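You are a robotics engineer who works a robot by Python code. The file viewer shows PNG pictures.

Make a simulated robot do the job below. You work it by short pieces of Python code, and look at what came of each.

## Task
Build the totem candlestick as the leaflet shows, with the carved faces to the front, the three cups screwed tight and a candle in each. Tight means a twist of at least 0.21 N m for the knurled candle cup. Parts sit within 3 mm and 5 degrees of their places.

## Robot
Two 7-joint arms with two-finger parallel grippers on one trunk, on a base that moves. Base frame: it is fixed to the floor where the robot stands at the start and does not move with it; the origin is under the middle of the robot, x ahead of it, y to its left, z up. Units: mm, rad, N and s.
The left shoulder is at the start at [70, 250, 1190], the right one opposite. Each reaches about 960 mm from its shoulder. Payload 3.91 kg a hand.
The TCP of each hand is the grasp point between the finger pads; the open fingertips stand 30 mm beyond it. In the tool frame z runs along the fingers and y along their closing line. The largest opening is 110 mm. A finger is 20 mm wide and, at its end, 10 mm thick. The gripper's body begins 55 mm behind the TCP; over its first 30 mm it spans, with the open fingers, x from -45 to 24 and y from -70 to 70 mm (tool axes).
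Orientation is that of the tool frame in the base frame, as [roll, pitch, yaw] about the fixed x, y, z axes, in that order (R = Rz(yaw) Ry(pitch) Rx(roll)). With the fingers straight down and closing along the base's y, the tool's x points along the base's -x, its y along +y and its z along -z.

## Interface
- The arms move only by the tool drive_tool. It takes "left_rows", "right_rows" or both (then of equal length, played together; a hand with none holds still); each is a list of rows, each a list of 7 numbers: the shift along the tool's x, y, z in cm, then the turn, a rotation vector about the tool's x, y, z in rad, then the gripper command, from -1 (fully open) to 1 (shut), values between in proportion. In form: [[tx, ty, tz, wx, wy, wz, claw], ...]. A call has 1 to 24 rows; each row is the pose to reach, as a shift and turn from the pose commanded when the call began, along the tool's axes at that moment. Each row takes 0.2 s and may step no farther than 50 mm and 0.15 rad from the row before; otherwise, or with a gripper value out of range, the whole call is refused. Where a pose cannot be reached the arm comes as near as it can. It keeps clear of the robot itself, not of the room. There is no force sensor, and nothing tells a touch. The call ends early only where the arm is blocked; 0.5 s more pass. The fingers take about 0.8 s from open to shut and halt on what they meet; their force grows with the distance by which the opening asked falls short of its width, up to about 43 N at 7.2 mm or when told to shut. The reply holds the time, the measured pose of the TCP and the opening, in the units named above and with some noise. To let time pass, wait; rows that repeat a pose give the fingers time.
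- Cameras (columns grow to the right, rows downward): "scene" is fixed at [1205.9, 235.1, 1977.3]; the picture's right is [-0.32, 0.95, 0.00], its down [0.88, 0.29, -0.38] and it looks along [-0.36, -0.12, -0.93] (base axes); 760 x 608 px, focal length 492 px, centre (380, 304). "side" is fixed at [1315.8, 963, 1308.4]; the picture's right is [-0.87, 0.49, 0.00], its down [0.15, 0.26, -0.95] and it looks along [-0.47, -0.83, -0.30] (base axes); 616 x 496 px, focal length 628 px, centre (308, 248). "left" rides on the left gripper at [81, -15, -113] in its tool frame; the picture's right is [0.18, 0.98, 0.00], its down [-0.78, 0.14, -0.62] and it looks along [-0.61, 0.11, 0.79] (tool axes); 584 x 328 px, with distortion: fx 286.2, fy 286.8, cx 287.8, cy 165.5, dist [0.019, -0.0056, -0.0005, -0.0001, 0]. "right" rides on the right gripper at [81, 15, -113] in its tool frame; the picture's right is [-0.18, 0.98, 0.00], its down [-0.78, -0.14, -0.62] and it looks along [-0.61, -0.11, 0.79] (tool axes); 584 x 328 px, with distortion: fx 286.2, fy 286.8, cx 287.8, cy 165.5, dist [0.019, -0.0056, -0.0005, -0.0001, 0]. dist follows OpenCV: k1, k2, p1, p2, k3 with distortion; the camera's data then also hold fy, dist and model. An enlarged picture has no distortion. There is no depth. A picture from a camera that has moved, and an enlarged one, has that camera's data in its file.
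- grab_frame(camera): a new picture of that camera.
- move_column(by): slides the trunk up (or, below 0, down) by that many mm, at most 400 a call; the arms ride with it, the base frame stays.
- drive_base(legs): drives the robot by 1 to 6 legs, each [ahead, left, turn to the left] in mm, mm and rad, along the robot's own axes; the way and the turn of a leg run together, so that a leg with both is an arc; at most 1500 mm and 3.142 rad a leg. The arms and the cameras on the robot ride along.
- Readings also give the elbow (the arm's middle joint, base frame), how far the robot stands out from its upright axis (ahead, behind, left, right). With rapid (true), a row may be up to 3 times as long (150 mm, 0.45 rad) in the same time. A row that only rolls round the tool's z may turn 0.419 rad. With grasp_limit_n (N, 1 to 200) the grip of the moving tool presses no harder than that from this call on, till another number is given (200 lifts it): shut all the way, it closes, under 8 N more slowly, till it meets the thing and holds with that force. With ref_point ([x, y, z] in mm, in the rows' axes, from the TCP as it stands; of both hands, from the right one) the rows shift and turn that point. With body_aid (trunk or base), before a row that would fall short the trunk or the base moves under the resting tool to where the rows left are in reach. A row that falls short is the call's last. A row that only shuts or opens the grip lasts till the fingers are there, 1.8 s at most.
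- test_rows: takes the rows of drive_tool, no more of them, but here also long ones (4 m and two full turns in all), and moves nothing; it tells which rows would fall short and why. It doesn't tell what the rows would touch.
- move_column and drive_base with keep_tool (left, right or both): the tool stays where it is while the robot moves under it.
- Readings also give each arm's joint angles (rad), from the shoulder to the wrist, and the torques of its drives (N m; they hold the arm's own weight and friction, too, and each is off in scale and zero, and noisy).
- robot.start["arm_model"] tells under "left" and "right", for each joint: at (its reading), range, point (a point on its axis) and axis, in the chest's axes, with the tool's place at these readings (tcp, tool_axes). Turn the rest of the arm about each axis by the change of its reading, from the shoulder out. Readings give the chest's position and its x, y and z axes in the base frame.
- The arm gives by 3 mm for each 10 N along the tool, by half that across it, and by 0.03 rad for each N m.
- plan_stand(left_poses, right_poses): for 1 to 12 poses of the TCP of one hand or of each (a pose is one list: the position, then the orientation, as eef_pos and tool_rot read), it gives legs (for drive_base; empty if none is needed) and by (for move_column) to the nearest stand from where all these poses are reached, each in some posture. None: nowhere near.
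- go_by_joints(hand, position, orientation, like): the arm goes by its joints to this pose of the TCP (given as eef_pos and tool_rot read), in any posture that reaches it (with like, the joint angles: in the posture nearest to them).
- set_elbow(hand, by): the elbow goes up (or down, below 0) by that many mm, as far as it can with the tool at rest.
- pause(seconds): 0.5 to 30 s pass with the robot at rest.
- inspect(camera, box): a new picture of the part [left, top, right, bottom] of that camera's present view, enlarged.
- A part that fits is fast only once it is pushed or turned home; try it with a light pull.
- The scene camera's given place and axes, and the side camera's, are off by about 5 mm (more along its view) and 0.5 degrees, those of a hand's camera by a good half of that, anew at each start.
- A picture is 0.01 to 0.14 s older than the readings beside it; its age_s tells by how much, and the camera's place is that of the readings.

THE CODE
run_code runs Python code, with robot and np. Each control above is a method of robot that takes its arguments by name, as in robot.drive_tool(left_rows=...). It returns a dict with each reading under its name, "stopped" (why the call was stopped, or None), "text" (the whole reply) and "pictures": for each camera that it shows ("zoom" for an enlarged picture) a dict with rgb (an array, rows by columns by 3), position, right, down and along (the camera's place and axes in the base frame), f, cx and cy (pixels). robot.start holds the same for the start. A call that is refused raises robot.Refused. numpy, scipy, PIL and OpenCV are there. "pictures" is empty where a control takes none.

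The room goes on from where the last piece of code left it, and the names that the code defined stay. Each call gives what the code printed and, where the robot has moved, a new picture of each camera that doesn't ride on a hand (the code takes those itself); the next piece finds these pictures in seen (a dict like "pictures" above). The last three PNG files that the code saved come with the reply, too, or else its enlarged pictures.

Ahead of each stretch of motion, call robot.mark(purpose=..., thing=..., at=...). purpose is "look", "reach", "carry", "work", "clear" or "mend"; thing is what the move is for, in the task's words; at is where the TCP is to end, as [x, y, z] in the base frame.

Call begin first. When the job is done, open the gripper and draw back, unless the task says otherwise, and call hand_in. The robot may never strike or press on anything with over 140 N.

Request:
begin()

```text
The code runs in /workdir/runs/start0.
time: 0.0
left_eef_pos: [587.3, 261.1, 1142.3]
left_tool_rot: [3.141, -0.002, -3.141]
left_gripper_width: 110.1
left_joint angles: [1.56, 0.796, -1.171, 1.719, -1.52, 1.958, -2.21]
left_joint torques: [22.51, -0.32, 8.4, 1.52, -0.01, -0.7, -0.01]
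left_elbow: [360.1, 523.8, 1196.6]
right_eef_pos: [442.1, -236.4, 1205.4]
right_tool_rot: [-3.141, -0.001, 3.14]
right_gripper_width: 110.0
right_joint angles: [1.705, 0.894, -1.105, 2.089, -1.189, 2.011, -1.841]
right_joint torques: [13.39, -0.02, 7.29, -3.01, -0.08, -0.05, 0.05]
right_elbow: [330.4, -550.6, 1234.8]
trunk travel left (down, up): [-625.0, 315.0]
robot x, y, heading: [1.8, -1.8, 0.0]
stands out: [644.0, 290.0, 606.0, 630.0]
chest position: [4.1, 0.2, 1190.1]
chest axes: [[1.0, 0.0, -0.0038], [0.0, 1.0, 0.0], [0.0038, 0.0, 1.0]]
at 0 s; pictures: scene, side
```

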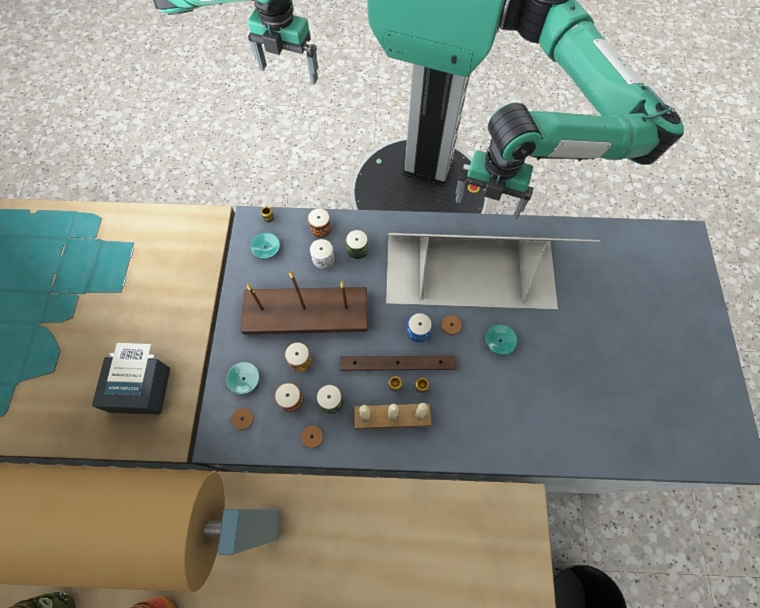

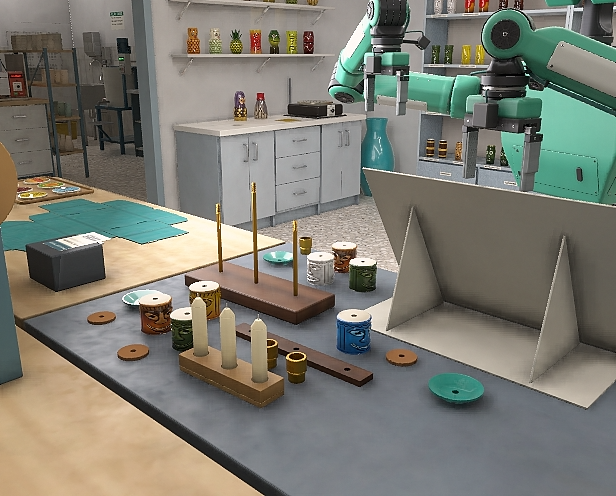

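```python
from PIL import Image
import cv2, json
print(robot.start.keys())
print(robot.start['arm_model'])
def save(p,name):
    Image.fromarray(p['rgb']).save(name)
r=robot.grab_frame(camera='left'); print(r['text']); pl=r['pictures']['left']; save(pl,'l.png')
print({k:v for k,v in pl.items() if k!='rgb'})
r=robot.grab_frame(camera='right'); pr=r['pictures']['right']; save(pr,'r.png')
print({k:v for k,v in pr.items() if k!='rgb'})
r=robot.inspect(camera='scene',box=[210,190,530,460]); save(r['pictures']['zoom'],'z.png')
print({k:v for k,v in r['pictures']['zoom'].items() if k!='rgb'}, r['pictures']['zoom']['rgb'].shape)
```

```text
dict_keys(['stopped', 'text', 'time', 'left_eef_pos', 'left_tool_rot', 'left_gripper_width', 'left_joint angles', 'left_joint torques', 'left_elbow', 'right_eef_pos', 'right_tool_rot', 'right_gripper_width', 'right_joint angles', 'right_joint torques', 'right_elbow', 'trunk travel left (down, up)', 'robot x, y, heading', 'stands out', 'chest position', 'chest axes', 'pictures', 'arm_model'])
{'left': {'at': [1.56032, 0.7957, -1.17129, 1.71915, -1.51983, 1.95791, -2.20976], 'range': [[-1.15192, 2.96706], [-0.40143, 2.56563], [-2.56563, 2.56563], [0.03491, 2.51327], [-2.86234, 2.86234], [-2.00713, 2.00713], [-3.00197, 3.00197]], 'point': [[65.5, 174.4, 0.6], [65.5, 250.0, 0.6], [149.4, 335.8, 0.0], [358.6, 522.9, 6.4], [439.5, 447.1, 52.6], [577.9, 260.1, 148.4], [578.2, 260.1, 93.4]], 'axis': [[0.0, -1.0, 0.0], [0.0066, 0.0, 1.0], [-0.6998, -0.7144, 0.0046], [0.2717, -0.2722, -0.9231], [-0.55, 0.7432, -0.381], [0.8025, 0.5966, 0.0051], [-0.0064, 0.0, 1.0]], 'slides': [False, False, False, False, False, False, False], 'tcp': [579.1, 260.1, -41.6], 'tool_axes': [[-1.0, -0.0003, -0.0064], [-0.0003, 1.0, 0.0], [0.0064, 0.0, -1.0]]}, 'right': {'at':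 [1.70501, 0.89396, -1.10549, 2.08916, -1.18944, 2.00992, -1.84062], 'range': [[-1.15192, 2.96706], [-0.40143, 2.56563], [-2.56563, 2.56563], [0.03491, 2.51327], [-2.86234, 2.86234], [-2.00713, 2.00713], [-3.00197, 3.00197]], 'point': [[65.5, -174.4, 0.6], [65.5, -250.0, 0.6], [139.9, -343.5, 10.9], [326.2, -550.6, 45.9], [371.4, -455.3, 103.3], [431.4, -235.8, 210.6], [431.7, -235.8, 155.6]], 'axis': [[0.0, -1.0, 0.0], [0.1377, 0.0, -0.9905], [0.6203, -0.7796, 0.0862], [-0.4695, -0.281, 0.837], [0.2384, 0.8724, 0.4266], [-0.9638, 0.2665, -0.0065], [0.0067, -0.0001, -1.0]], 'slides': [False, False, False, False, False, False, False], 'tcp': [432.6, -235.8, 20.6], 'tool_axes': [[-1.0, -0.0001, -0.0067], [-0.0001, 1.0, -0.0001], [0.0067, -0.0001, -1.0]]}}
taken
{'position': array([ 507. ,  245.4, 1254.7]), 'right': array([-0.1766,  0.9843,  0.0014]), 'down': array([0.7763, 0.1384, 0.615 ]), 'along': array([ 0.605 ,  0.1097, -0.7886]), 'f': 286.2, 'cx': 287.8, 'cy': 165.5, 'fy': 286.8, 'dist': array([ 0.019 , -0.0056, -0.0005, -0.0001,  0.    ]), 'model': 'radial', 'age_s': 0.049}
{'position': array([ 361.6, -220.7, 1320.5]), 'right': array([0.1778, 0.9841, 0.0014]), 'down': array([ 0.776 , -0.1411,  0.6148]), 'along': array([ 0.6052, -0.1083, -0.7887]), 'f': 286.2, 'cx': 287.8, 'cy': 165.5, 'fy': 286.8, 'dist': array([ 0.019 , -0.0056, -0.0005, -0.0001,  0.    ]), 'model': 'radial', 'age_s': 0.05}
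{'position': array([1205.9,  235.1, 1977.3]), 'right': array([-0.3168,  0.9485,  0.    ]), 'down': array([ 0.878 ,  0.2932, -0.3784]), 'along': array([-0.3589, -0.1198, -0.9257]), 'f': 1109.1, 'cx': 402.5, 'cy': 256.7, 'age_s': 0.068} (608, 760, 3)
at 0 s; pictures: l.png, r.png, z.png
```

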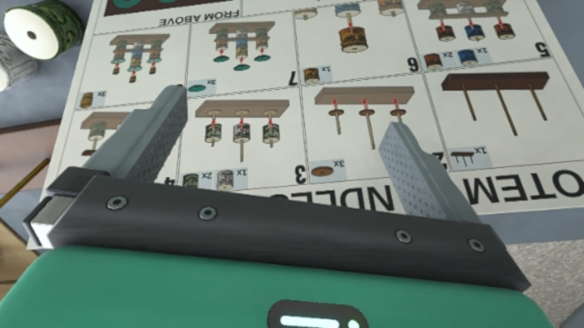

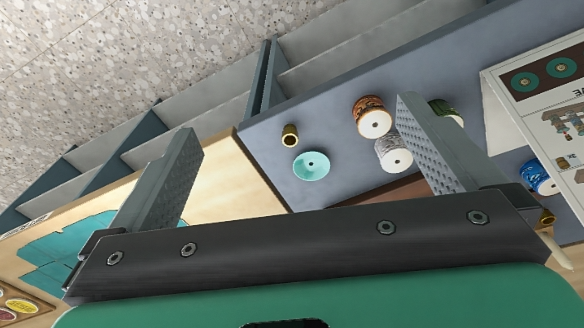

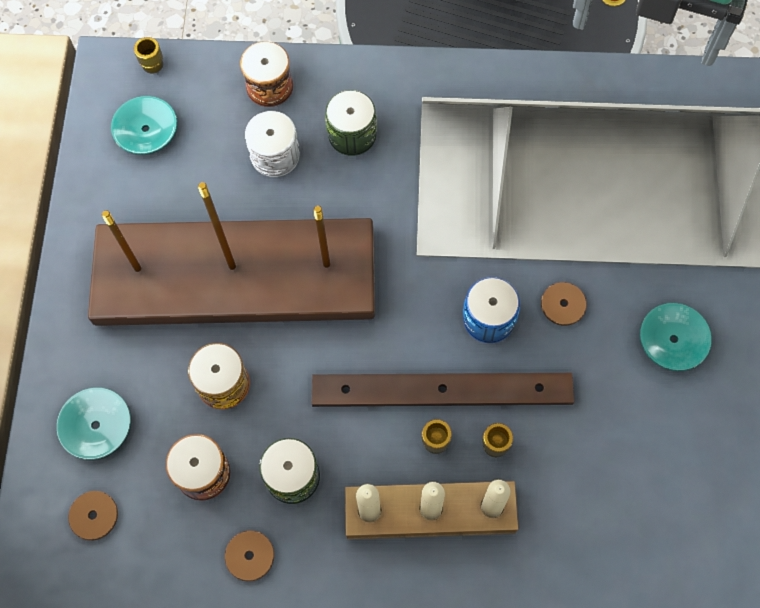

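```python
def zoom(cam,box,name=None,rot=False):
    r=robot.inspect(camera=cam,box=box); p=r['pictures']['zoom']
    if name:
        im=p['rgb'][::-1,::-1] if rot else p['rgb']
        Image.fromarray(im).save(name)
    return p
zoom('left',[60,0,330,152],'a.png',True)
zoom('left',[290,0,560,152],'b.png',True)
zoom('left',[50,70,550,230],'c.png',True)
```

```text
at 0 s; pictures: a.png, b.png, c.png
```

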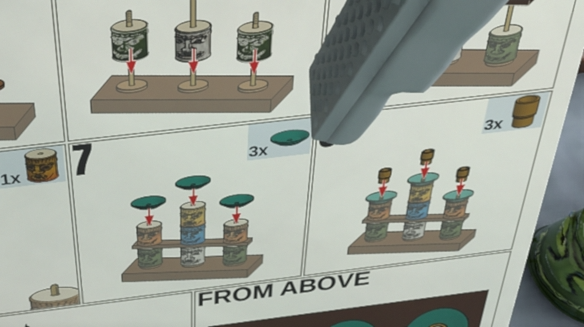

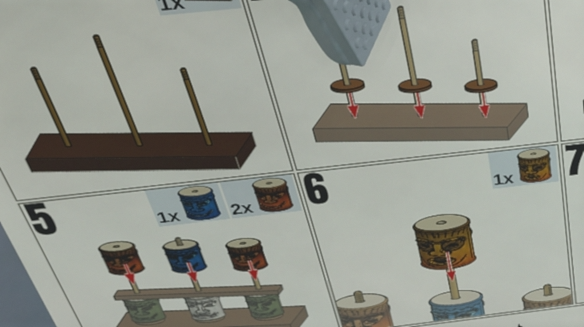

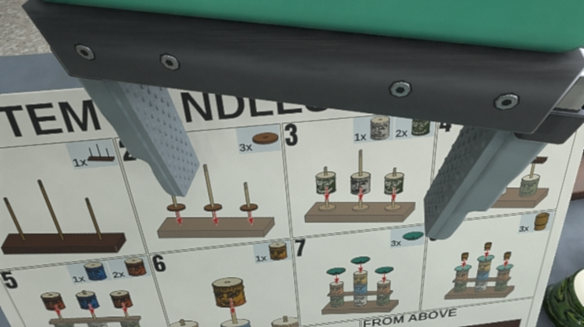

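```python
zoom('right',[464,20,584,180],'a.png',True)
zoom('side',[110,170,410,420],'b.png')
zoom('right',[260,60,500,200],'c.png',True)
```

```text
at 0 s; pictures: a.png, b.png, c.png
```

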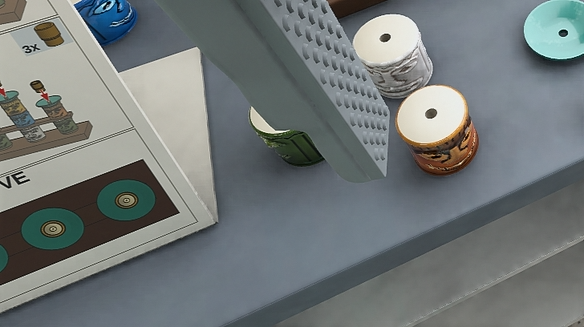

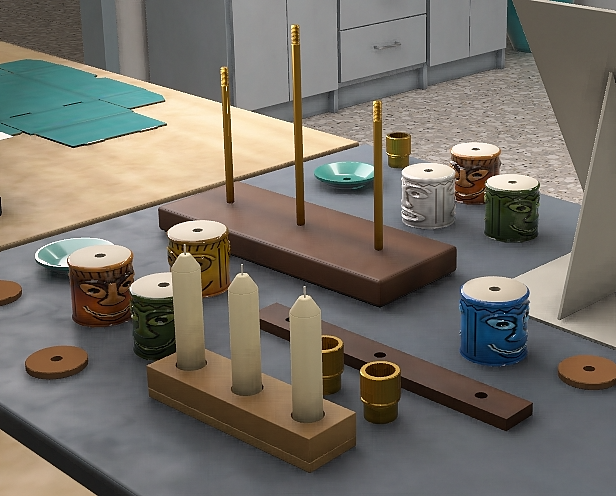

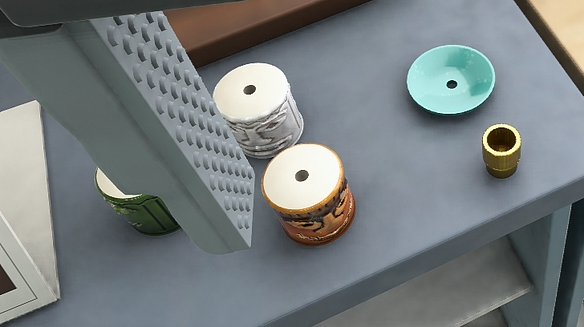

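```python
import pickle, os
os.makedirs('pics',exist_ok=True)
Z={}
def zs(key,cam,box,rot=False):
    p=zoom(cam,box,'pics/%s.png'%key,rot); Z[key]=p; return p
zs('s1','scene',[240,190,390,310])
zs('s2','scene',[230,255,380,375])
zs('s3','scene',[215,330,365,450])
zs('s4','scene',[330,335,480,455])
zs('s5','scene',[390,290,540,410])
zs('d1','side',[250,220,390,332])
zs('d2','side',[170,170,340,330])
zs('d3','side',[80,265,230,385])
zs('d4','side',[170,290,330,420])
zs('d5','side',[320,295,490,430])
for k in ['s1','s2','s3']: save(Z[k],k+'.png')
```

```text
at 0 s; pictures: s1.png, s2.png, s3.png
```

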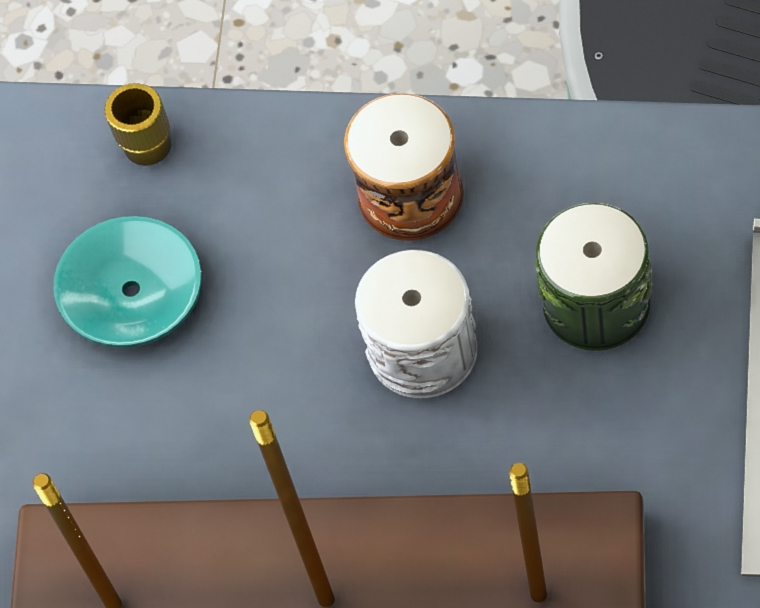

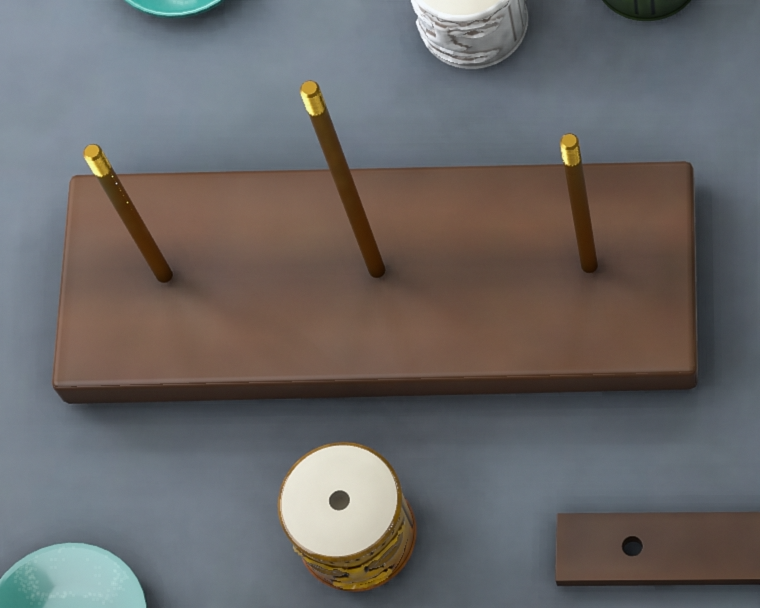

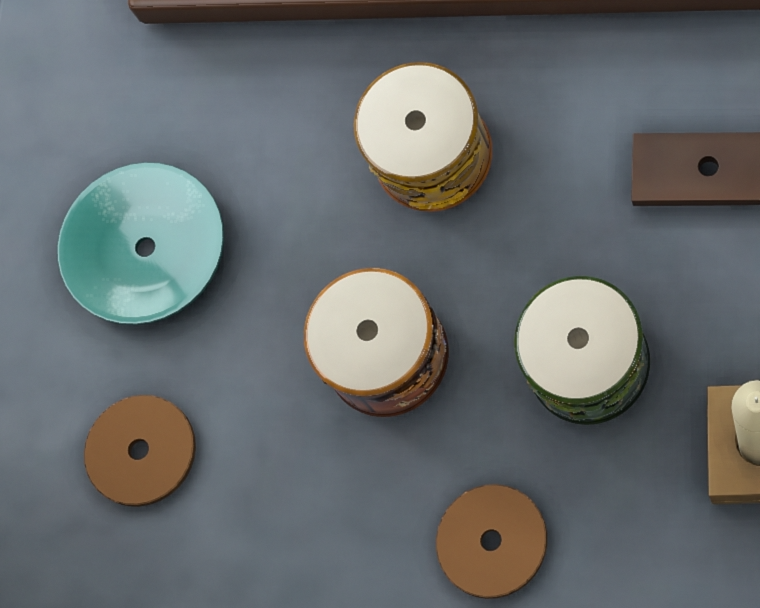

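View /workdir/runs/start0/pics/s4.png

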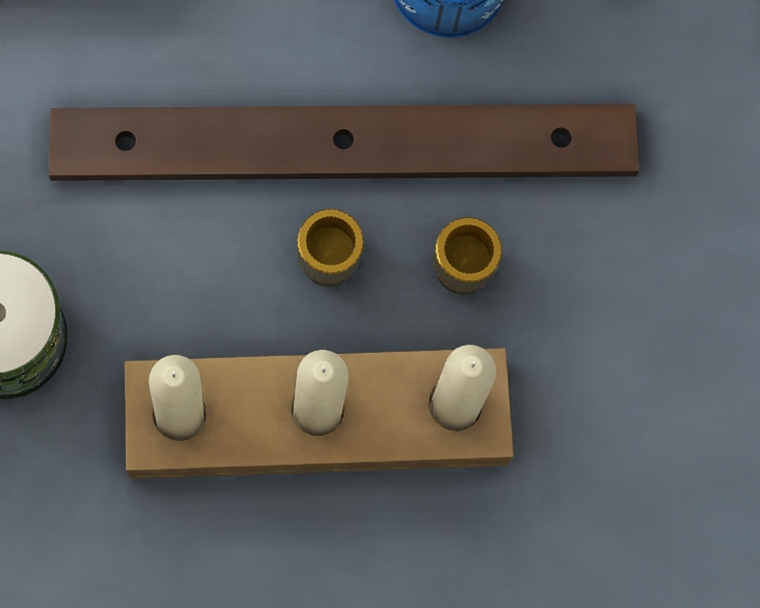

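View /workdir/runs/start0/pics/s5.png

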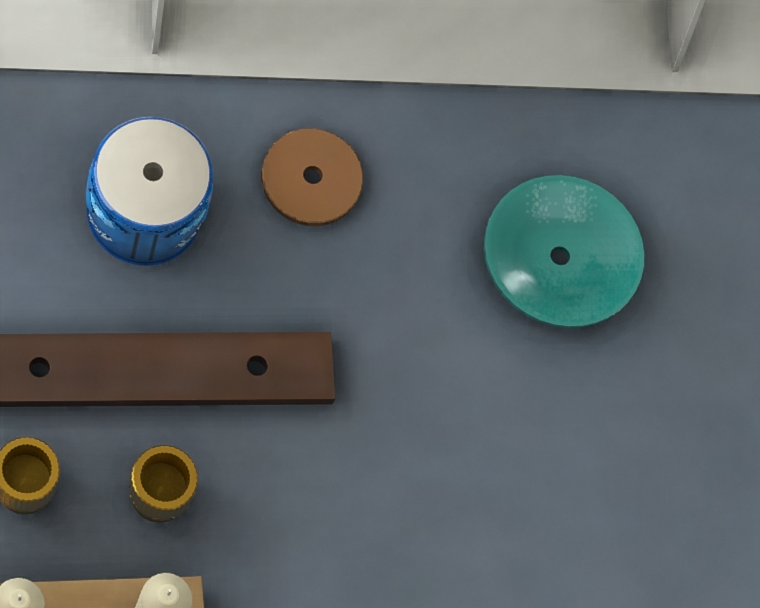

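View /workdir/runs/start0/pics/d1.png

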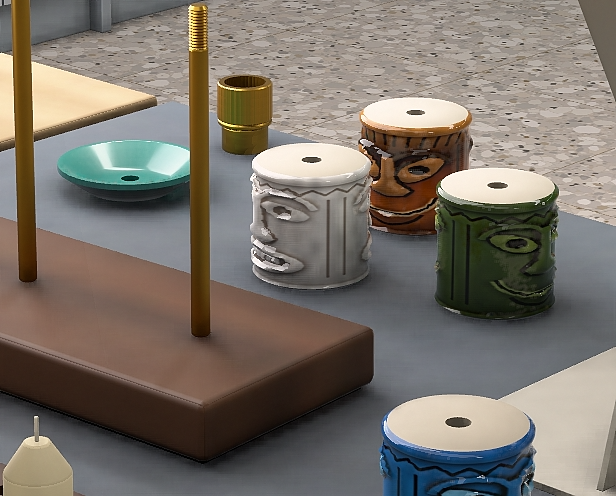

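View /workdir/runs/start0/pics/d2.png

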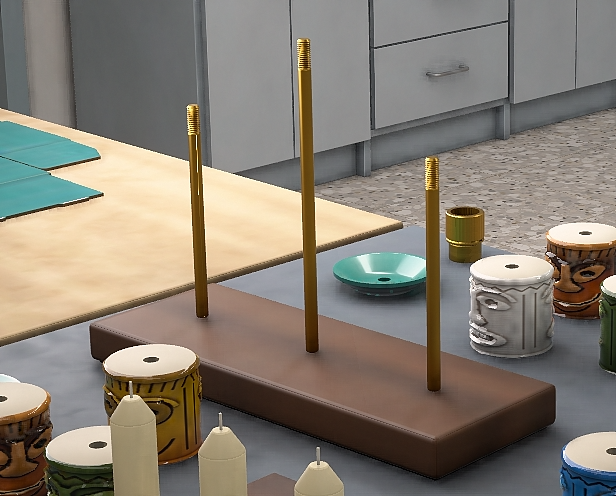

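View /workdir/runs/start0/pics/d3.png

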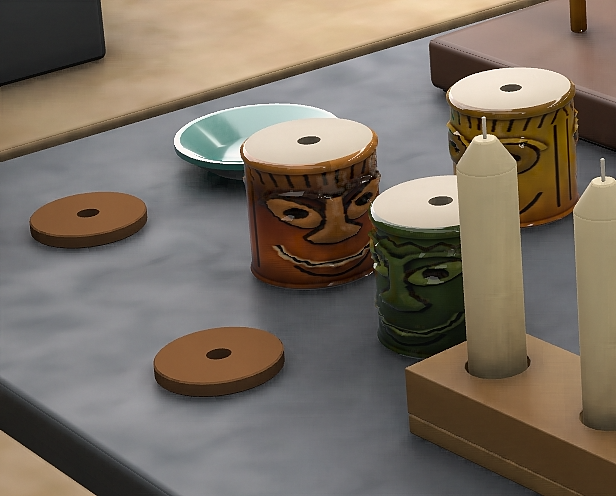

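View /workdir/runs/start0/pics/d4.png

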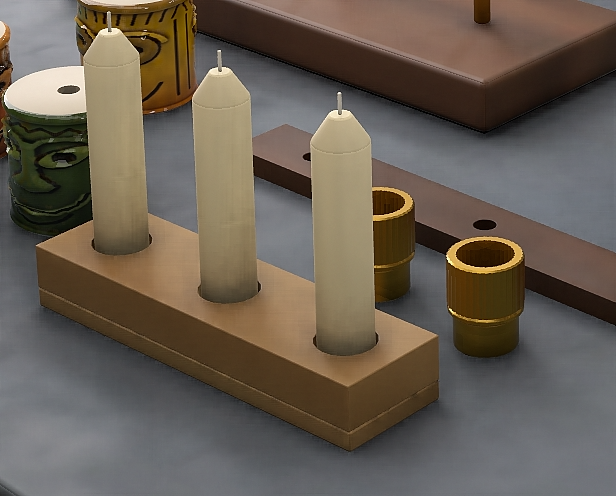

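View /workdir/runs/start0/pics/d5.png

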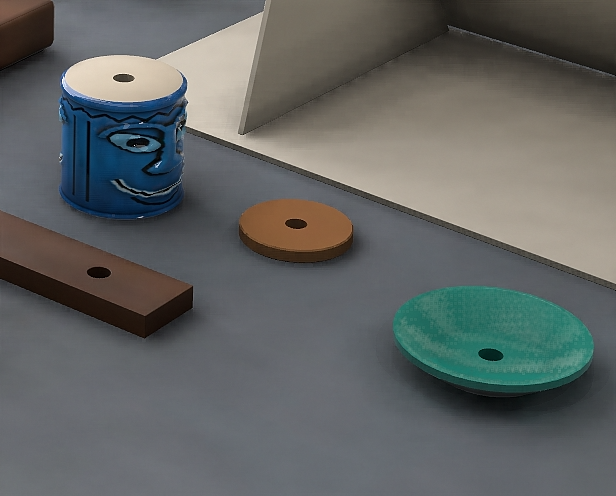

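```python
def ray(p,u,v):
    if 'dist' in p and p.get('dist') is not None:
        K=np.array([[p['f'],0,p['cx']],[0,p['fy'],p['cy']],[0,0,1]])
        x,y=cv2.undistortPoints(np.array([[[u,v]]],float),K,np.array(p['dist'])).ravel()
    else:
        x=(u-p['cx'])/p['f']; y=(v-p['cy'])/p['f']
    d=np.array(p['along'])+x*np.array(p['right'])+y*np.array(p['down'])
    return np.array(p['position'],float), d/np.linalg.norm(d)
def tri(rs):
    A=np.zeros((3,3)); b=np.zeros(3)
    for o,d in rs:
        M=np.eye(3)-np.outer(d,d); A+=M; b+=M@o
    X=np.linalg.solve(A,b)
    return X,[np.linalg.norm(np.cross(X-o,d)) for o,d in rs]
def onz(p,u,v,z):
    o,d=ray(p,u,v); return o+d*(z-o[2])/d[2]
def proj(p,X):
    X=np.asarray(X,float)-np.array(p['position'])
    z=X@np.array(p['along']); return np.stack([p['cx']+p['f']*(X@np.array(p['right']))/z, p['cy']+p.get('fy',p['f'])*(X@np.array(p['down']))/z],-1)
obs={
'rodR':[('s2',93,150),('d2',193,105)],
'rodM':[('s2',310,87),('d2',303,39)],
'rodL':[('s2',570,140),('d2',432,157)],
'footR':[('s2',165,277),('d2',202,315)],
'footM':[('s2',377,272),('d2',312,350)],
'footL':[('s2',590,267),('d2',434,388)],
'white':[('s1',411.5,297.5),('d1',311.5,159)],
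'brown1':[('s1',399,138),('d1',416,112.5)],
'green1':[('s1',592,249.5),('d1',497,185)],
'dish1':[('s1',131,288.5),('d1',131,178)],
'cup1':[('s1',133,108),('d1',244.5,82)],
'yellow':[('s3',415,120),('d3',511,88)],
'brown2':[('s3',367,330),('d3',309,140)],
'green2':[('s3',578,338),('d3',441,200.5)],
'disc1':[('s3',138.5,449),('d3',88,213)],
'disc2':[('s3',491,540),('d3',218.5,353.5)],
'blue':[('s5',153,171.5),('d5',123.5,77.5)],
'disc3':[('s5',313,175),('d5',296,223.5)],
'dish3':[('s5',560,256),('d5',490.5,354.5)],
'barL':[('s5',257,365.5),('d5',98,272)],
'barM':[('s4',343.5,139),('d4',484.5,224.5)],
'cup3':[('s4',468,249),('d4',485.5,254)],
'cup2':[('s4',330.5,241),('d4',380,202)],
'can1':[('s4',174,376),('d4',110,31)],
'can2':[('s4',323.5,371),('d4',220,70)],
'can3':[('s4',473,366),('d4',339.5,113)],
}
P0={}
for k,o in obs.items():
    X,e=tri([ray(Z[a],u,v) for a,u,v in o]); P0[k]=X; print(k,X.round(1),np.round(e,1))
print({k:Z[k]['f'] for k in Z})
```

```text
rodR [ 881.9 -169.6 1019.9] [0.6 0.6]
rodM [ 847.7  -74.9 1075.7] [0.4 0.4]
rodL [ 813.3   19.9 1021. ] [0.4 0.4]
footR [ 883.1 -169.4  879.1] [0.2 0.2]
footM [848.4 -75.  879.3] [0.7 0.7]
footL [814.   20.2 880.3] [1.2 1.2]
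white [696.9 -87.2 906.5] [0.2 0.2]
brown1 [ 614.7 -125.7  906.2] [0. 0.]
green1 [644.  -12.7 906.9] [0.5 0.5]
dish1 [ 713.4 -240.4  855. ] [0.2 0.2]
cup1 [ 631.2 -267.6  887.3] [0.5 0.5]
yellow [964.  -43.1 905.3] [0.6 0.6]
brown2 [1057.8  -27.3  905.3] [0.7 0.7]
green2 [1031.8   60.5  905.8] [1.2 1.2]
disc1 [1132.6 -115.5  854.9] [0.2 0.2]
disc2 [1118.9   47.6  855.9] [1. 1.]
blue [806.9 201.1 907.5] [1.8 1.8]
disc3 [765.8 272.6 858.6] [2.3 2.3]
dish3 [767.4 394.  858.1] [3. 3.]
barL [865.4 272.5 862. ] [2.3 2.3]
barM [898.1 177.4 861.4] [1.8 1.8]
cup3 [935.3 246.4 888.3] [2.4 2.4]
cup2 [950.9 187.7 888.4] [2.6 2.6]
can1 [1042.3  147.7  965. ] [1.5 1.5]
can2 [1021.1  204.4  965.5] [1.8 1.8]
can3 [999.9 261.1 965.9] [2. 2.]
{'s1': 2495.5, 's2': 2495.5, 's3': 2495.5, 's4': 2495.5, 's5': 2495.5, 'd1': 2765.4, 'd2': 1948.4, 'd3': 2581.1, 'd4': 2398.0, 'd5': 2277.4}
at 0 s; pictures: none, as the robot has not moved
```

```python
zs('h1','side',[430,40,590,200]); zs('h2','side',[330,0,450,125]); zs('h3','scene',[430,110,560,225]); zs('h4','scene',[225,0,345,95])
zs('t1','scene',[330,130,620,330])
for k in ['h1','h2','h3']: save(Z[k],k+'.png')
```

```text
at 0 s; pictures: h1.png, h2.png, h3.png
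```

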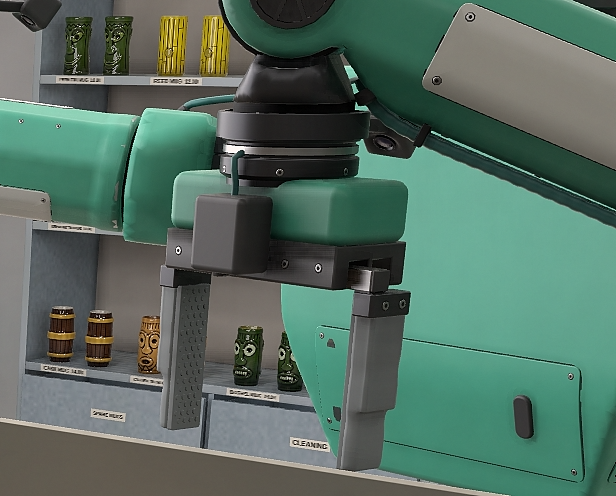

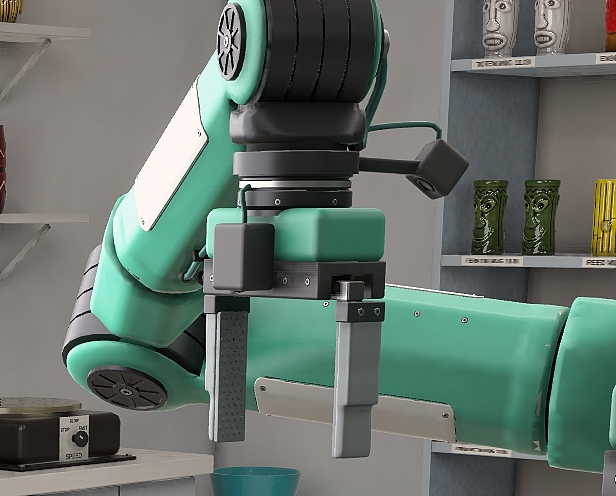

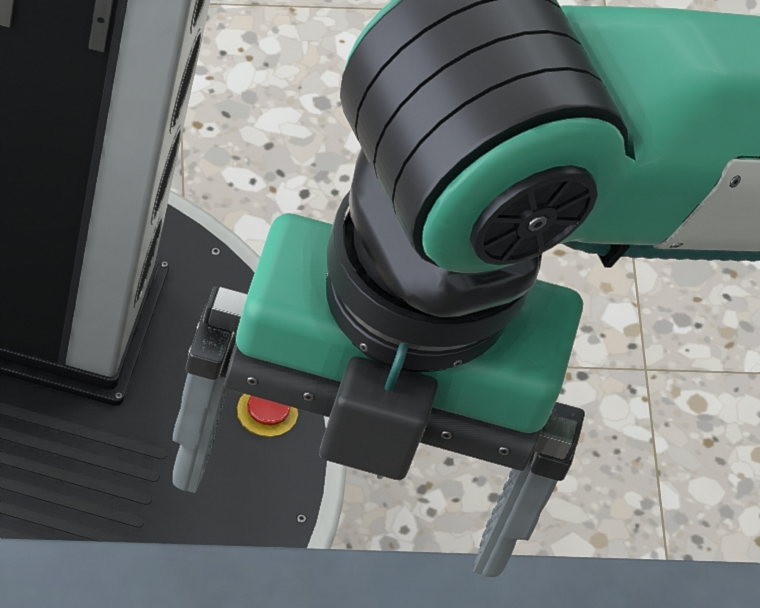

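View /workdir/runs/start0/pics/h4.png

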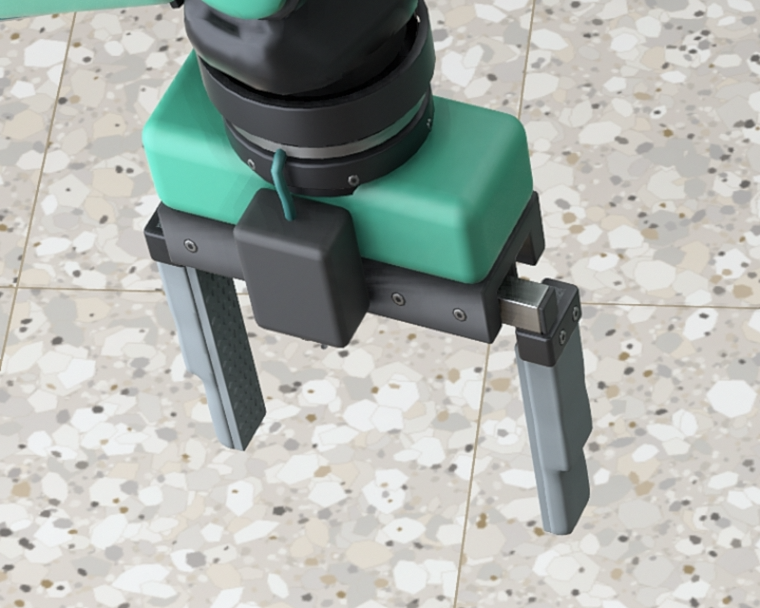

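View /workdir/runs/start0/pics/t1.png

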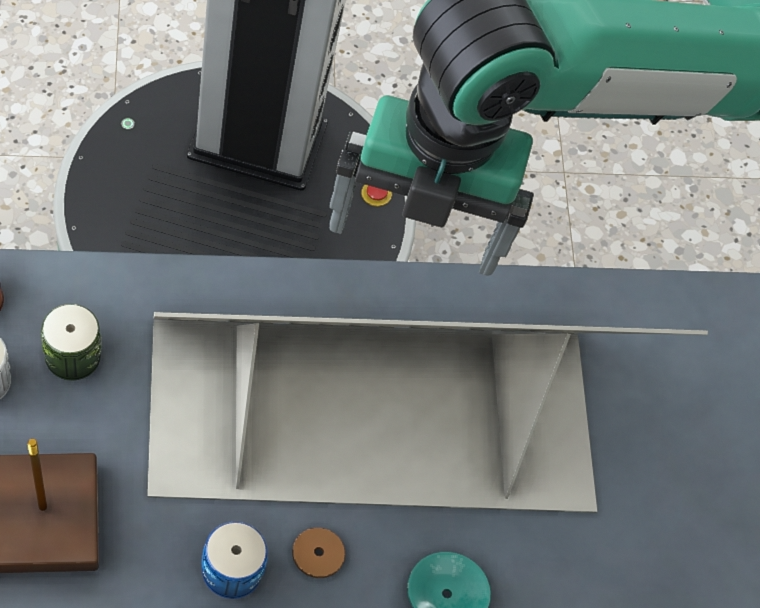

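```python
S0=robot.start['pictures']
O=np.array([848.4,-75.,0]); ev=(P0['footL']-P0['footR']); ev[2]=0; ev/=np.linalg.norm(ev); eu=np.array([ev[1],-ev[0],0])
print(eu,ev,np.degrees(np.arctan2(eu[1],eu[0])))
def T(X): X=np.asarray(X,float); return np.array([(X-O)@eu,(X-O)@ev,X[2]])
def B(u,v,z): return O+u*eu+v*ev+np.array([0,0,z])
for k in P0: print(k,T(P0[k]).round(1))
print('dish2',T(onz(Z['s3'],145,246.5,855)))
print('stand top R',T(tri([ray(Z['t1'],154,315),ray(S0['side'],363,169)])[0]),tri([ray(Z['t1'],154,315),ray(S0['side'],363,169)])[1])
zt=tri([ray(Z['t1'],154,315),ray(S0['side'],363,169)])[0][2]
print('top L',T(onz(Z['t1'],708,332,zt)))
for uv in [(148,495),(597,511),(154,318)]: print('foot',T(onz(Z['t1'],*uv,852)))
for uv in [(234,207),(705,221),(192,462),(760,483)]: print('table',T(onz(S0['scene'],*uv,850)), onz(S0['scene'],*uv,850))
for uv in [(70,176),(692,162),(696,372),(53,387)]: print('board',T(onz(Z['s2'],*uv,879)))
for uv in [(51,108),(635,104),(638,171),(50,176),(125.5,140.5),(343.5,139),(561.5,137.5)]: print('bar',T(onz(Z['s4'],*uv,860)))
for uv in [(125,362),(506,348),(513,457),(126,470)]: print('holder',T(onz(Z['s4'],*uv,880)))
print('robot',T([0,0,0]))
print('stand bottom', T(onz(pr,480,70,852)))
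```

```text
[0.93950371 0.34253872 0.        ] [-0.34253872  0.93950371  0.        ] 20.03162215674175
rodR [-9.0000e-01 -1.0040e+02  1.0199e+03]
rodM [-7.0000e-01  3.0000e-01  1.0757e+03]
rodL [-4.000e-01  1.012e+02  1.021e+03]
footR [ 3.000e-01 -1.005e+02  8.791e+02]
footM [  0.    0.  879.3]
footL [3.000e-01 1.012e+02 8.803e+02]
white [-146.5   40.4  906.5]
brown1 [-237.    32.4  906.2]
green1 [-170.7  128.6  906.9]
dish1 [-183.5 -109.1  855. ]
cup1 [-270.  -106.6  887.3]
yellow [119.6  -9.6 905.3]
brown2 [213.1 -26.9 905.3]
green2 [218.7  64.5 905.8]
disc1 [ 253.1 -135.4  854.9]
disc2 [296.1  22.5 855.9]
blue [ 55.6 273.6 907.5]
disc3 [ 41.5 354.9 858.6]
dish3 [ 84.5 468.4 858.1]
barL [135.1 320.7 862. ]
barM [133.1 220.1 861.4]
cup3 [191.7 272.2 888.3]
cup2 [186.3 211.7 888.4]
can1 [258.4 142.8 965. ]
can2 [257.9 203.3 965.5]
can3 [257.5 263.9 965.9]
dish2 [ 161.77348657 -139.64387784  855.        ]
stand top R [ -61.15094245  200.85124428 1115.9366009 ] [np.float64(0.7985084016076013), np.float64(0.7985084016075525)]
top L [ -34.18688696  621.1194111  1115.9366009 ]
foot [-20.19828807 197.60572628 852.        ]
foot [  7.50019114 618.03004539 852.        ]
foot [-211.07321978  209.7724022   852.        ]
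table [-310.90016348 -203.24151333  850.        ] [ 625.92622937 -372.44149975  850.        ]
table [-233.00096469 1050.79149141  850.        ] [269.55795852 832.41065619 850.        ]
table [ 343.28562109 -239.48632745  850.        ] [1252.95145517 -182.40967743  850.        ]
table [419.95509239 987.91882917 850.        ] [904.54891972 997.00428705 850.        ]
board [ -53.26862405 -149.63170056  879.        ]
board [-52.49030492 149.65106097 879.        ]
board [ 54.78621004 149.68825029 879.        ]
board [  54.01968345 -149.24791643  879.        ]
bar [115.73298643  84.04897294 860.        ]
bar [121.19606208 354.8174424  860.        ]
bar [153.03166269 353.47976767 860.        ]
bar [148.0257786   83.69792355 860.        ]
bar [132.19533578 118.44601613 860.        ]
bar [134.22406886 218.97593001 860.        ]
bar [136.25375298 319.55297116 860.        ]
holder [237.64017738 118.33441034 880.        ]
holder [236.08091381 285.46907764 880.        ]
holder [283.03531577 285.40819463 880.        ]
holder [283.97924041 118.39957382 880.        ]
robot [-771.38454635  361.07262655    0.        ]
stand bottom [-203.31407353  217.7345703   852.        ]
at 0 s; pictures: none, as the robot has not moved
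```

```python
from scipy.spatial.transform import Rotation as Rot
from scipy.optimize import least_squares
AM=robot.start['arm_model']
def rodr(a,t):
    a=np.asarray(a,float); a=a/np.linalg.norm(a); K=np.array([[0,-a[2],a[1]],[a[2],0,-a[0]],[-a[1],a[0],0]])
    return np.eye(3)+np.sin(t)*K+(1-np.cos(t))*K@K
class Arm:
    def __init__(s,h):
        m=AM[h]; s.h=h; s.q0=np.array(m['at']); s.rng=np.array(m['range']); s.p=np.array(m['point']); s.a=np.array(m['axis']); s.a/=np.linalg.norm(s.a,axis=1)[:,None]
        s.tcp=np.array(m['tcp']); s.R0=np.array(m['tool_axes']).T
        u,_,vt=np.linalg.svd(s.R0); s.R0=u@vt
    def fk(s,q):
        R=np.eye(3); t=np.zeros(3); pts=[]; axs=[]
        for i in range(7):
            pts.append(R@s.p[i]+t); axs.append(R@s.a[i])
            Ri=rodr(s.a[i],q[i]-s.q0[i]); t=t+R@(s.p[i]-Ri@s.p[i]); R=R@Ri
        return R@s.tcp+t, R@s.R0, np.array(pts), np.array(axs)
    def ik(s,p,R,q,iters=60,elbow=None):
        q=np.array(q,float)
        for it in range(iters):
            x,Rx,pts,axs=s.fk(q)
            e=np.r_[(p-x)/300,Rot.from_matrix(R@Rx.T).as_rotvec()]
            J=np.vstack([np.cross(axs,x-pts).T/300,axs.T])
            dq=J.T@np.linalg.solve(J@J.T+1e-4*np.eye(6),e)
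            n=np.abs(dq).max()
            if n>0.4: dq*=0.4/n
            q=np.clip(q+dq,s.rng[:,0],s.rng[:,1])
            if np.linalg.norm(e)<1e-4: break
        return q,np.linalg.norm(e)
ARM={h:Arm(h) for h in ['left','right']}
for h in ARM:
    print(h); 
    for q in [np.zeros(7), np.array([1.57,0,0,0,0,0,0]),np.array([1.57,0,0,1.57,0,0,0])]:
        x,R,pts,axs=ARM[h].fk(q); print(x.round(0),R.round(2).tolist(),pts[[1,3,5]].round(0).tolist(),axs.round(2).tolist())
```

```text
left
[  69.  250. -959.] [[-1.0, 0.0, 0.0], [0.0, 1.0, -0.0], [-0.0, -0.0, -1.0]] [[66.0, 250.0, 1.0], [87.0, 250.0, -399.0], [69.0, 250.0, -769.0]] [[0.0, -1.0, 0.0], [1.0, 0.0, 0.0], [-0.0, -0.0, 1.0], [-0.0, -1.0, 0.0], [-0.0, 0.0, 1.0], [-0.0, -1.0, 0.0], [-0.0, 0.0, 1.0]]
[1026.  250.    4.] [[0.0, 0.0, 1.0], [0.0, 1.0, -0.0], [-1.0, 0.0, 0.0]] [[66.0, 250.0, 1.0], [465.0, 250.0, 22.0], [836.0, 250.0, 3.0]] [[0.0, -1.0, 0.0], [-0.0, 0.0, 1.0], [-1.0, -0.0, -0.0], [-0.0, -1.0, -0.0], [-1.0, 0.0, -0.0], [-0.0, -1.0, -0.0], [-1.0, 0.0, -0.0]]
[484. 250. 582.] [[1.0, 0.0, -0.0], [-0.0, 1.0, -0.0], [0.0, 0.0, 1.0]] [[66.0, 250.0, 1.0], [465.0, 250.0, 22.0], [485.0, 250.0, 392.0]] [[0.0, -1.0, 0.0], [-0.0, 0.0, 1.0], [-1.0, -0.0, -0.0], [-0.0, -1.0, -0.0], [0.0, 0.0, -1.0], [-0.0, -1.0, -0.0], [0.0, 0.0, -1.0]]
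right
[  69. -250. -959.] [[-1.0, -0.0, 0.0], [-0.0, 1.0, -0.0], [-0.0, -0.0, -1.0]] [[66.0, -250.0, 1.0], [87.0, -250.0, -399.0], [69.0, -250.0, -769.0]] [[0.0, -1.0, 0.0], [-1.0, 0.0, -0.0], [0.0, -0.0, -1.0], [0.0, -1.0, 0.0], [0.0, -0.0, -1.0], [0.0, -1.0, 0.0], [0.0, -0.0, -1.0]]
[1025. -250.    4.] [[0.0, 0.0, 1.0], [-0.0, 1.0, -0.0], [-1.0, -0.0, 0.0]] [[66.0, -250.0, 1.0], [465.0, -250.0, 22.0], [835.0, -250.0, 3.0]] [[0.0, -1.0, 0.0], [0.0, 0.0, -1.0], [1.0, -0.0, 0.0], [-0.0, -1.0, 0.0], [1.0, -0.0, 0.0], [-0.0, -1.0, 0.0], [1.0, -0.0, 0.0]]
[ 484. -250.  582.] [[1.0, 0.0, -0.0], [-0.0, 1.0, -0.0], [0.0, 0.0, 1.0]] [[66.0, -250.0, 1.0], [465.0, -250.0, 22.0], [484.0, -250.0, 392.0]] [[0.0, -1.0, 0.0], [0.0, 0.0, -1.0], [1.0, -0.0, 0.0], [-0.0, -1.0, 0.0], [-0.0, 0.0, 1.0], [-0.0, -1.0, -0.0], [-0.0, -0.0, 1.0]]
at 0 s; pictures: none, as the robot has not moved
```

```python
def Rz(a): return rodr([0,0,1],a)
def Ry(a): return rodr([0,1,0],a)
def Rx(a): return rodr([1,0,0],a)
TH0=np.arctan2(eu[1],eu[0]); RT=Rz(TH0)   # table->base
def wrap(a): return (np.asarray(a)+np.pi)%(2*np.pi)-np.pi
RT0=np.diag([-1.,1,-1])
def aik(h,p,R,sw):
    """chest-frame IK; sw swivel: 0 = elbow straight out to the side, +90deg = up"""
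    s=1 if h=='left' else -1
    S=np.array([65.5,250*s,0.6]); W=p-190*R[:,2]; d=W-S; L=np.linalg.norm(d); a,b=400.5,370.5
    if L>a+b-1 or L<245: return []
    n=d/L; up=np.array([0,0,1.])-n[2]*n; up/=np.linalg.norm(up); out=np.cross(up,n)*s
    x=(L*L+a*a-b*b)/(2*L); r=np.sqrt(a*a-x*x); E=S+x*n+r*(np.cos(sw)*out+np.sin(sw)*up)
    e1=(E-S)/a; e2=(W-E)/b; ax=np.cross(e1,e2); ax/=np.linalg.norm(ax)
    q4=np.arccos(np.clip(e1@e2,-1,1))+np.arctan2(21,400)+np.arctan2(18,370)
    f1=np.array([21,0,-400.]); f1/=np.linalg.norm(f1); f2=np.array([0,-1.,0])
    R3=np.c_[e1,ax,np.cross(e1,ax)]@np.c_[f1,f2,np.cross(f1,f2)].T
    Y,X,Zz=Rot.from_matrix(R3).as_euler('YXZ')
    Rw=(R3@Ry(-q4)).T@R@RT0.T
    A,Bb,C=Rot.from_matrix(Rw).as_euler('ZYZ')
    sols=[]; rng=ARM[h].rng
    for (y,x_,z) in [(Y,X,Zz),(Y+np.pi,np.pi-X,Zz+np.pi)]:
        for (a_,b_,c_) in [(A,Bb,C),(A+np.pi,-Bb,C+np.pi)]:
            q=wrap([-y,x_*s,z*s,q4,a_*s,-b_,c_*s])
            m=np.minimum(q-rng[:,0],rng[:,1]-q)
            if m.min()>0: sols.append((q,m,S,E,W))
    return sols
import warnings; warnings.filterwarnings('ignore')
for h in ARM:
    x,R,pts,_=ARM[h].fk(ARM[h].q0)
    for sw in np.radians([-20,-15,-10,-5,0,5]):
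        for so in aik(h,x,R,sw): print(h,round(np.degrees(sw)),so[0].round(2),so[3].round(0))
    print(ARM[h].q0,pts[3])
# tool orientation in table frame: psi = horizontal direction the fingers lean to / camera side, th = tilt (camera on top)
def Rtool(psi,th):
    # th=0: fingers down, camera on the psi side; th>0 fingers lean toward psi
    R=np.array([[1,0,0],[0,-1,0],[0,0,-1.]])
    return Rz(np.radians(psi))@Ry(-np.radians(th))@R
print(Rtool(0,45).round(2))
```

```text
left -15 [ 1.58  0.8  -1.2   1.72  1.63 -1.94  0.93] [357. 524.  11.]
left -15 [ 1.58  0.8  -1.2   1.72 -1.51  1.94 -2.22] [357. 524.  11.]
left -10 [ 1.67  0.82 -1.32  1.72  1.68 -1.88  0.92] [350. 529.  34.]
left -10 [ 1.67  0.82 -1.32  1.72 -1.46  1.88 -2.22] [350. 529.  34.]
left -5 [ 1.76  0.83 -1.45  1.72  1.74 -1.81  0.91] [344. 532.  57.]
left -5 [ 1.76  0.83 -1.45  1.72 -1.41  1.81 -2.23] [344. 532.  57.]
left 0 [ 1.86  0.84 -1.58  1.72  1.79 -1.74  0.9 ] [337. 533.  81.]
left 0 [ 1.86  0.84 -1.58  1.72 -1.35  1.74 -2.25] [337. 533.  81.]
left 5 [ 1.95  0.83 -1.71  1.72  1.84 -1.67  0.88] [330. 532. 104.]
left 5 [ 1.95  0.83 -1.71  1.72 -1.3   1.67 -2.26] [330. 532. 104.]
[ 1.56032  0.7957  -1.17129  1.71915 -1.51983  1.95791 -2.20976] [358.6 522.9   6.4]
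right -10 [ 1.82  0.93 -1.24  2.09  1.98 -1.94  1.26] [ 312. -558.   71.]
right -10 [ 1.82  0.93 -1.24  2.09 -1.16  1.94 -1.88] [ 312. -558.   71.]
right -5 [ 1.94  0.94 -1.39  2.09  2.01 -1.87  1.23] [ 299. -562.   95.]
right -5 [ 1.94  0.94 -1.39  2.09 -1.13  1.87 -1.91] [ 299. -562.   95.]
right 0 [ 2.06  0.95 -1.54  2.09  2.04 -1.8   1.19] [ 285. -564.  119.]
right 0 [ 2.06  0.95 -1.54  2.09 -1.1   1.8  -1.95] [ 285. -564.  119.]
right 0 [-1.08  2.19  1.6   2.09  2.04 -1.8   1.19] [ 285. -564.  119.]
right 0 [-1.08  2.19  1.6   2.09 -1.1   1.8  -1.95] [ 285. -564.  119.]
right 5 [ 2.19  0.95 -1.69  2.09  2.07 -1.73  1.16] [ 271. -563.  144.]
right 5 [ 2.19  0.95 -1.69  2.09 -1.07  1.73 -1.99] [ 271. -563.  144.]
right 5 [-0.95  2.19  1.45  2.09  2.07 -1.73  1.16] [ 271. -563.  144.]
right 5 [-0.95  2.19  1.45  2.09 -1.07  1.73 -1.99] [ 271. -563.  144.]
[ 1.70501  0.89396 -1.10549  2.08916 -1.18944  2.00992 -1.84062] [ 326.2 -550.6   45.9]
[[ 0.71  0.    0.71]
 [ 0.   -1.    0.  ]
 [ 0.71  0.   -0.71]]
at 0 s; pictures: none, as the robot has not moved
```

```python
def pose(r,h):
    return np.array(r[h+'_eef_pos'],float), Rot.from_euler('xyz',r[h+'_tool_rot']).as_matrix()
def hand_boxes(h,w):
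    s=-1 if h=='left' else 1
    bx=[]
    for g in (1,-1):
        bx.append(([-10,g*w/2,0],[10,g*(w/2+10),30]))
        bx.append(([-10,g*w/2,-55],[10,g*(w/2+15),2]))
    bx.append(([-19,-max(60,w/2+15),-72],[19,max(60,w/2+15),-55]))
    bx.append(([-25,-62,-102],[25,62,-72]))
    bx.append(([-45,-17,-92],[-20,17,-55]))
    bx.append(([72,s*16-14,-138],[104,s*16+14,-106]))
    bx.append(([30,s*11-8,-131],[75,s*11+8,-119]))
    return bx
def drawbox(im,p,pos,R,lo,hi,col=(255,0,0)):
    c=np.array([[x,y,z] for x in (lo[0],hi[0]) for y in (lo[1],hi[1]) for z in (lo[2],hi[2])],float)
    uv=proj(p,pos+c@R.T)
    for i in range(8):
        for j in range(i):
            if bin(i^j).count('1')==1: cv2.line(im,tuple(uv[i].round().astype(int)),tuple(uv[j].round().astype(int)),col,1)
for k,h in [('h1','left'),('h2','right'),('h3','left')]:
    im=Z[k]['rgb'].copy(); pos,R=pose(robot.start,h)
    for lo,hi in hand_boxes(h,110): drawbox(im,Z[k],pos,R,lo,hi)
    Image.fromarray(im).save(k+'.png')
```

```text
at 0 s; pictures: h1.png, h2.png, h3.png
```

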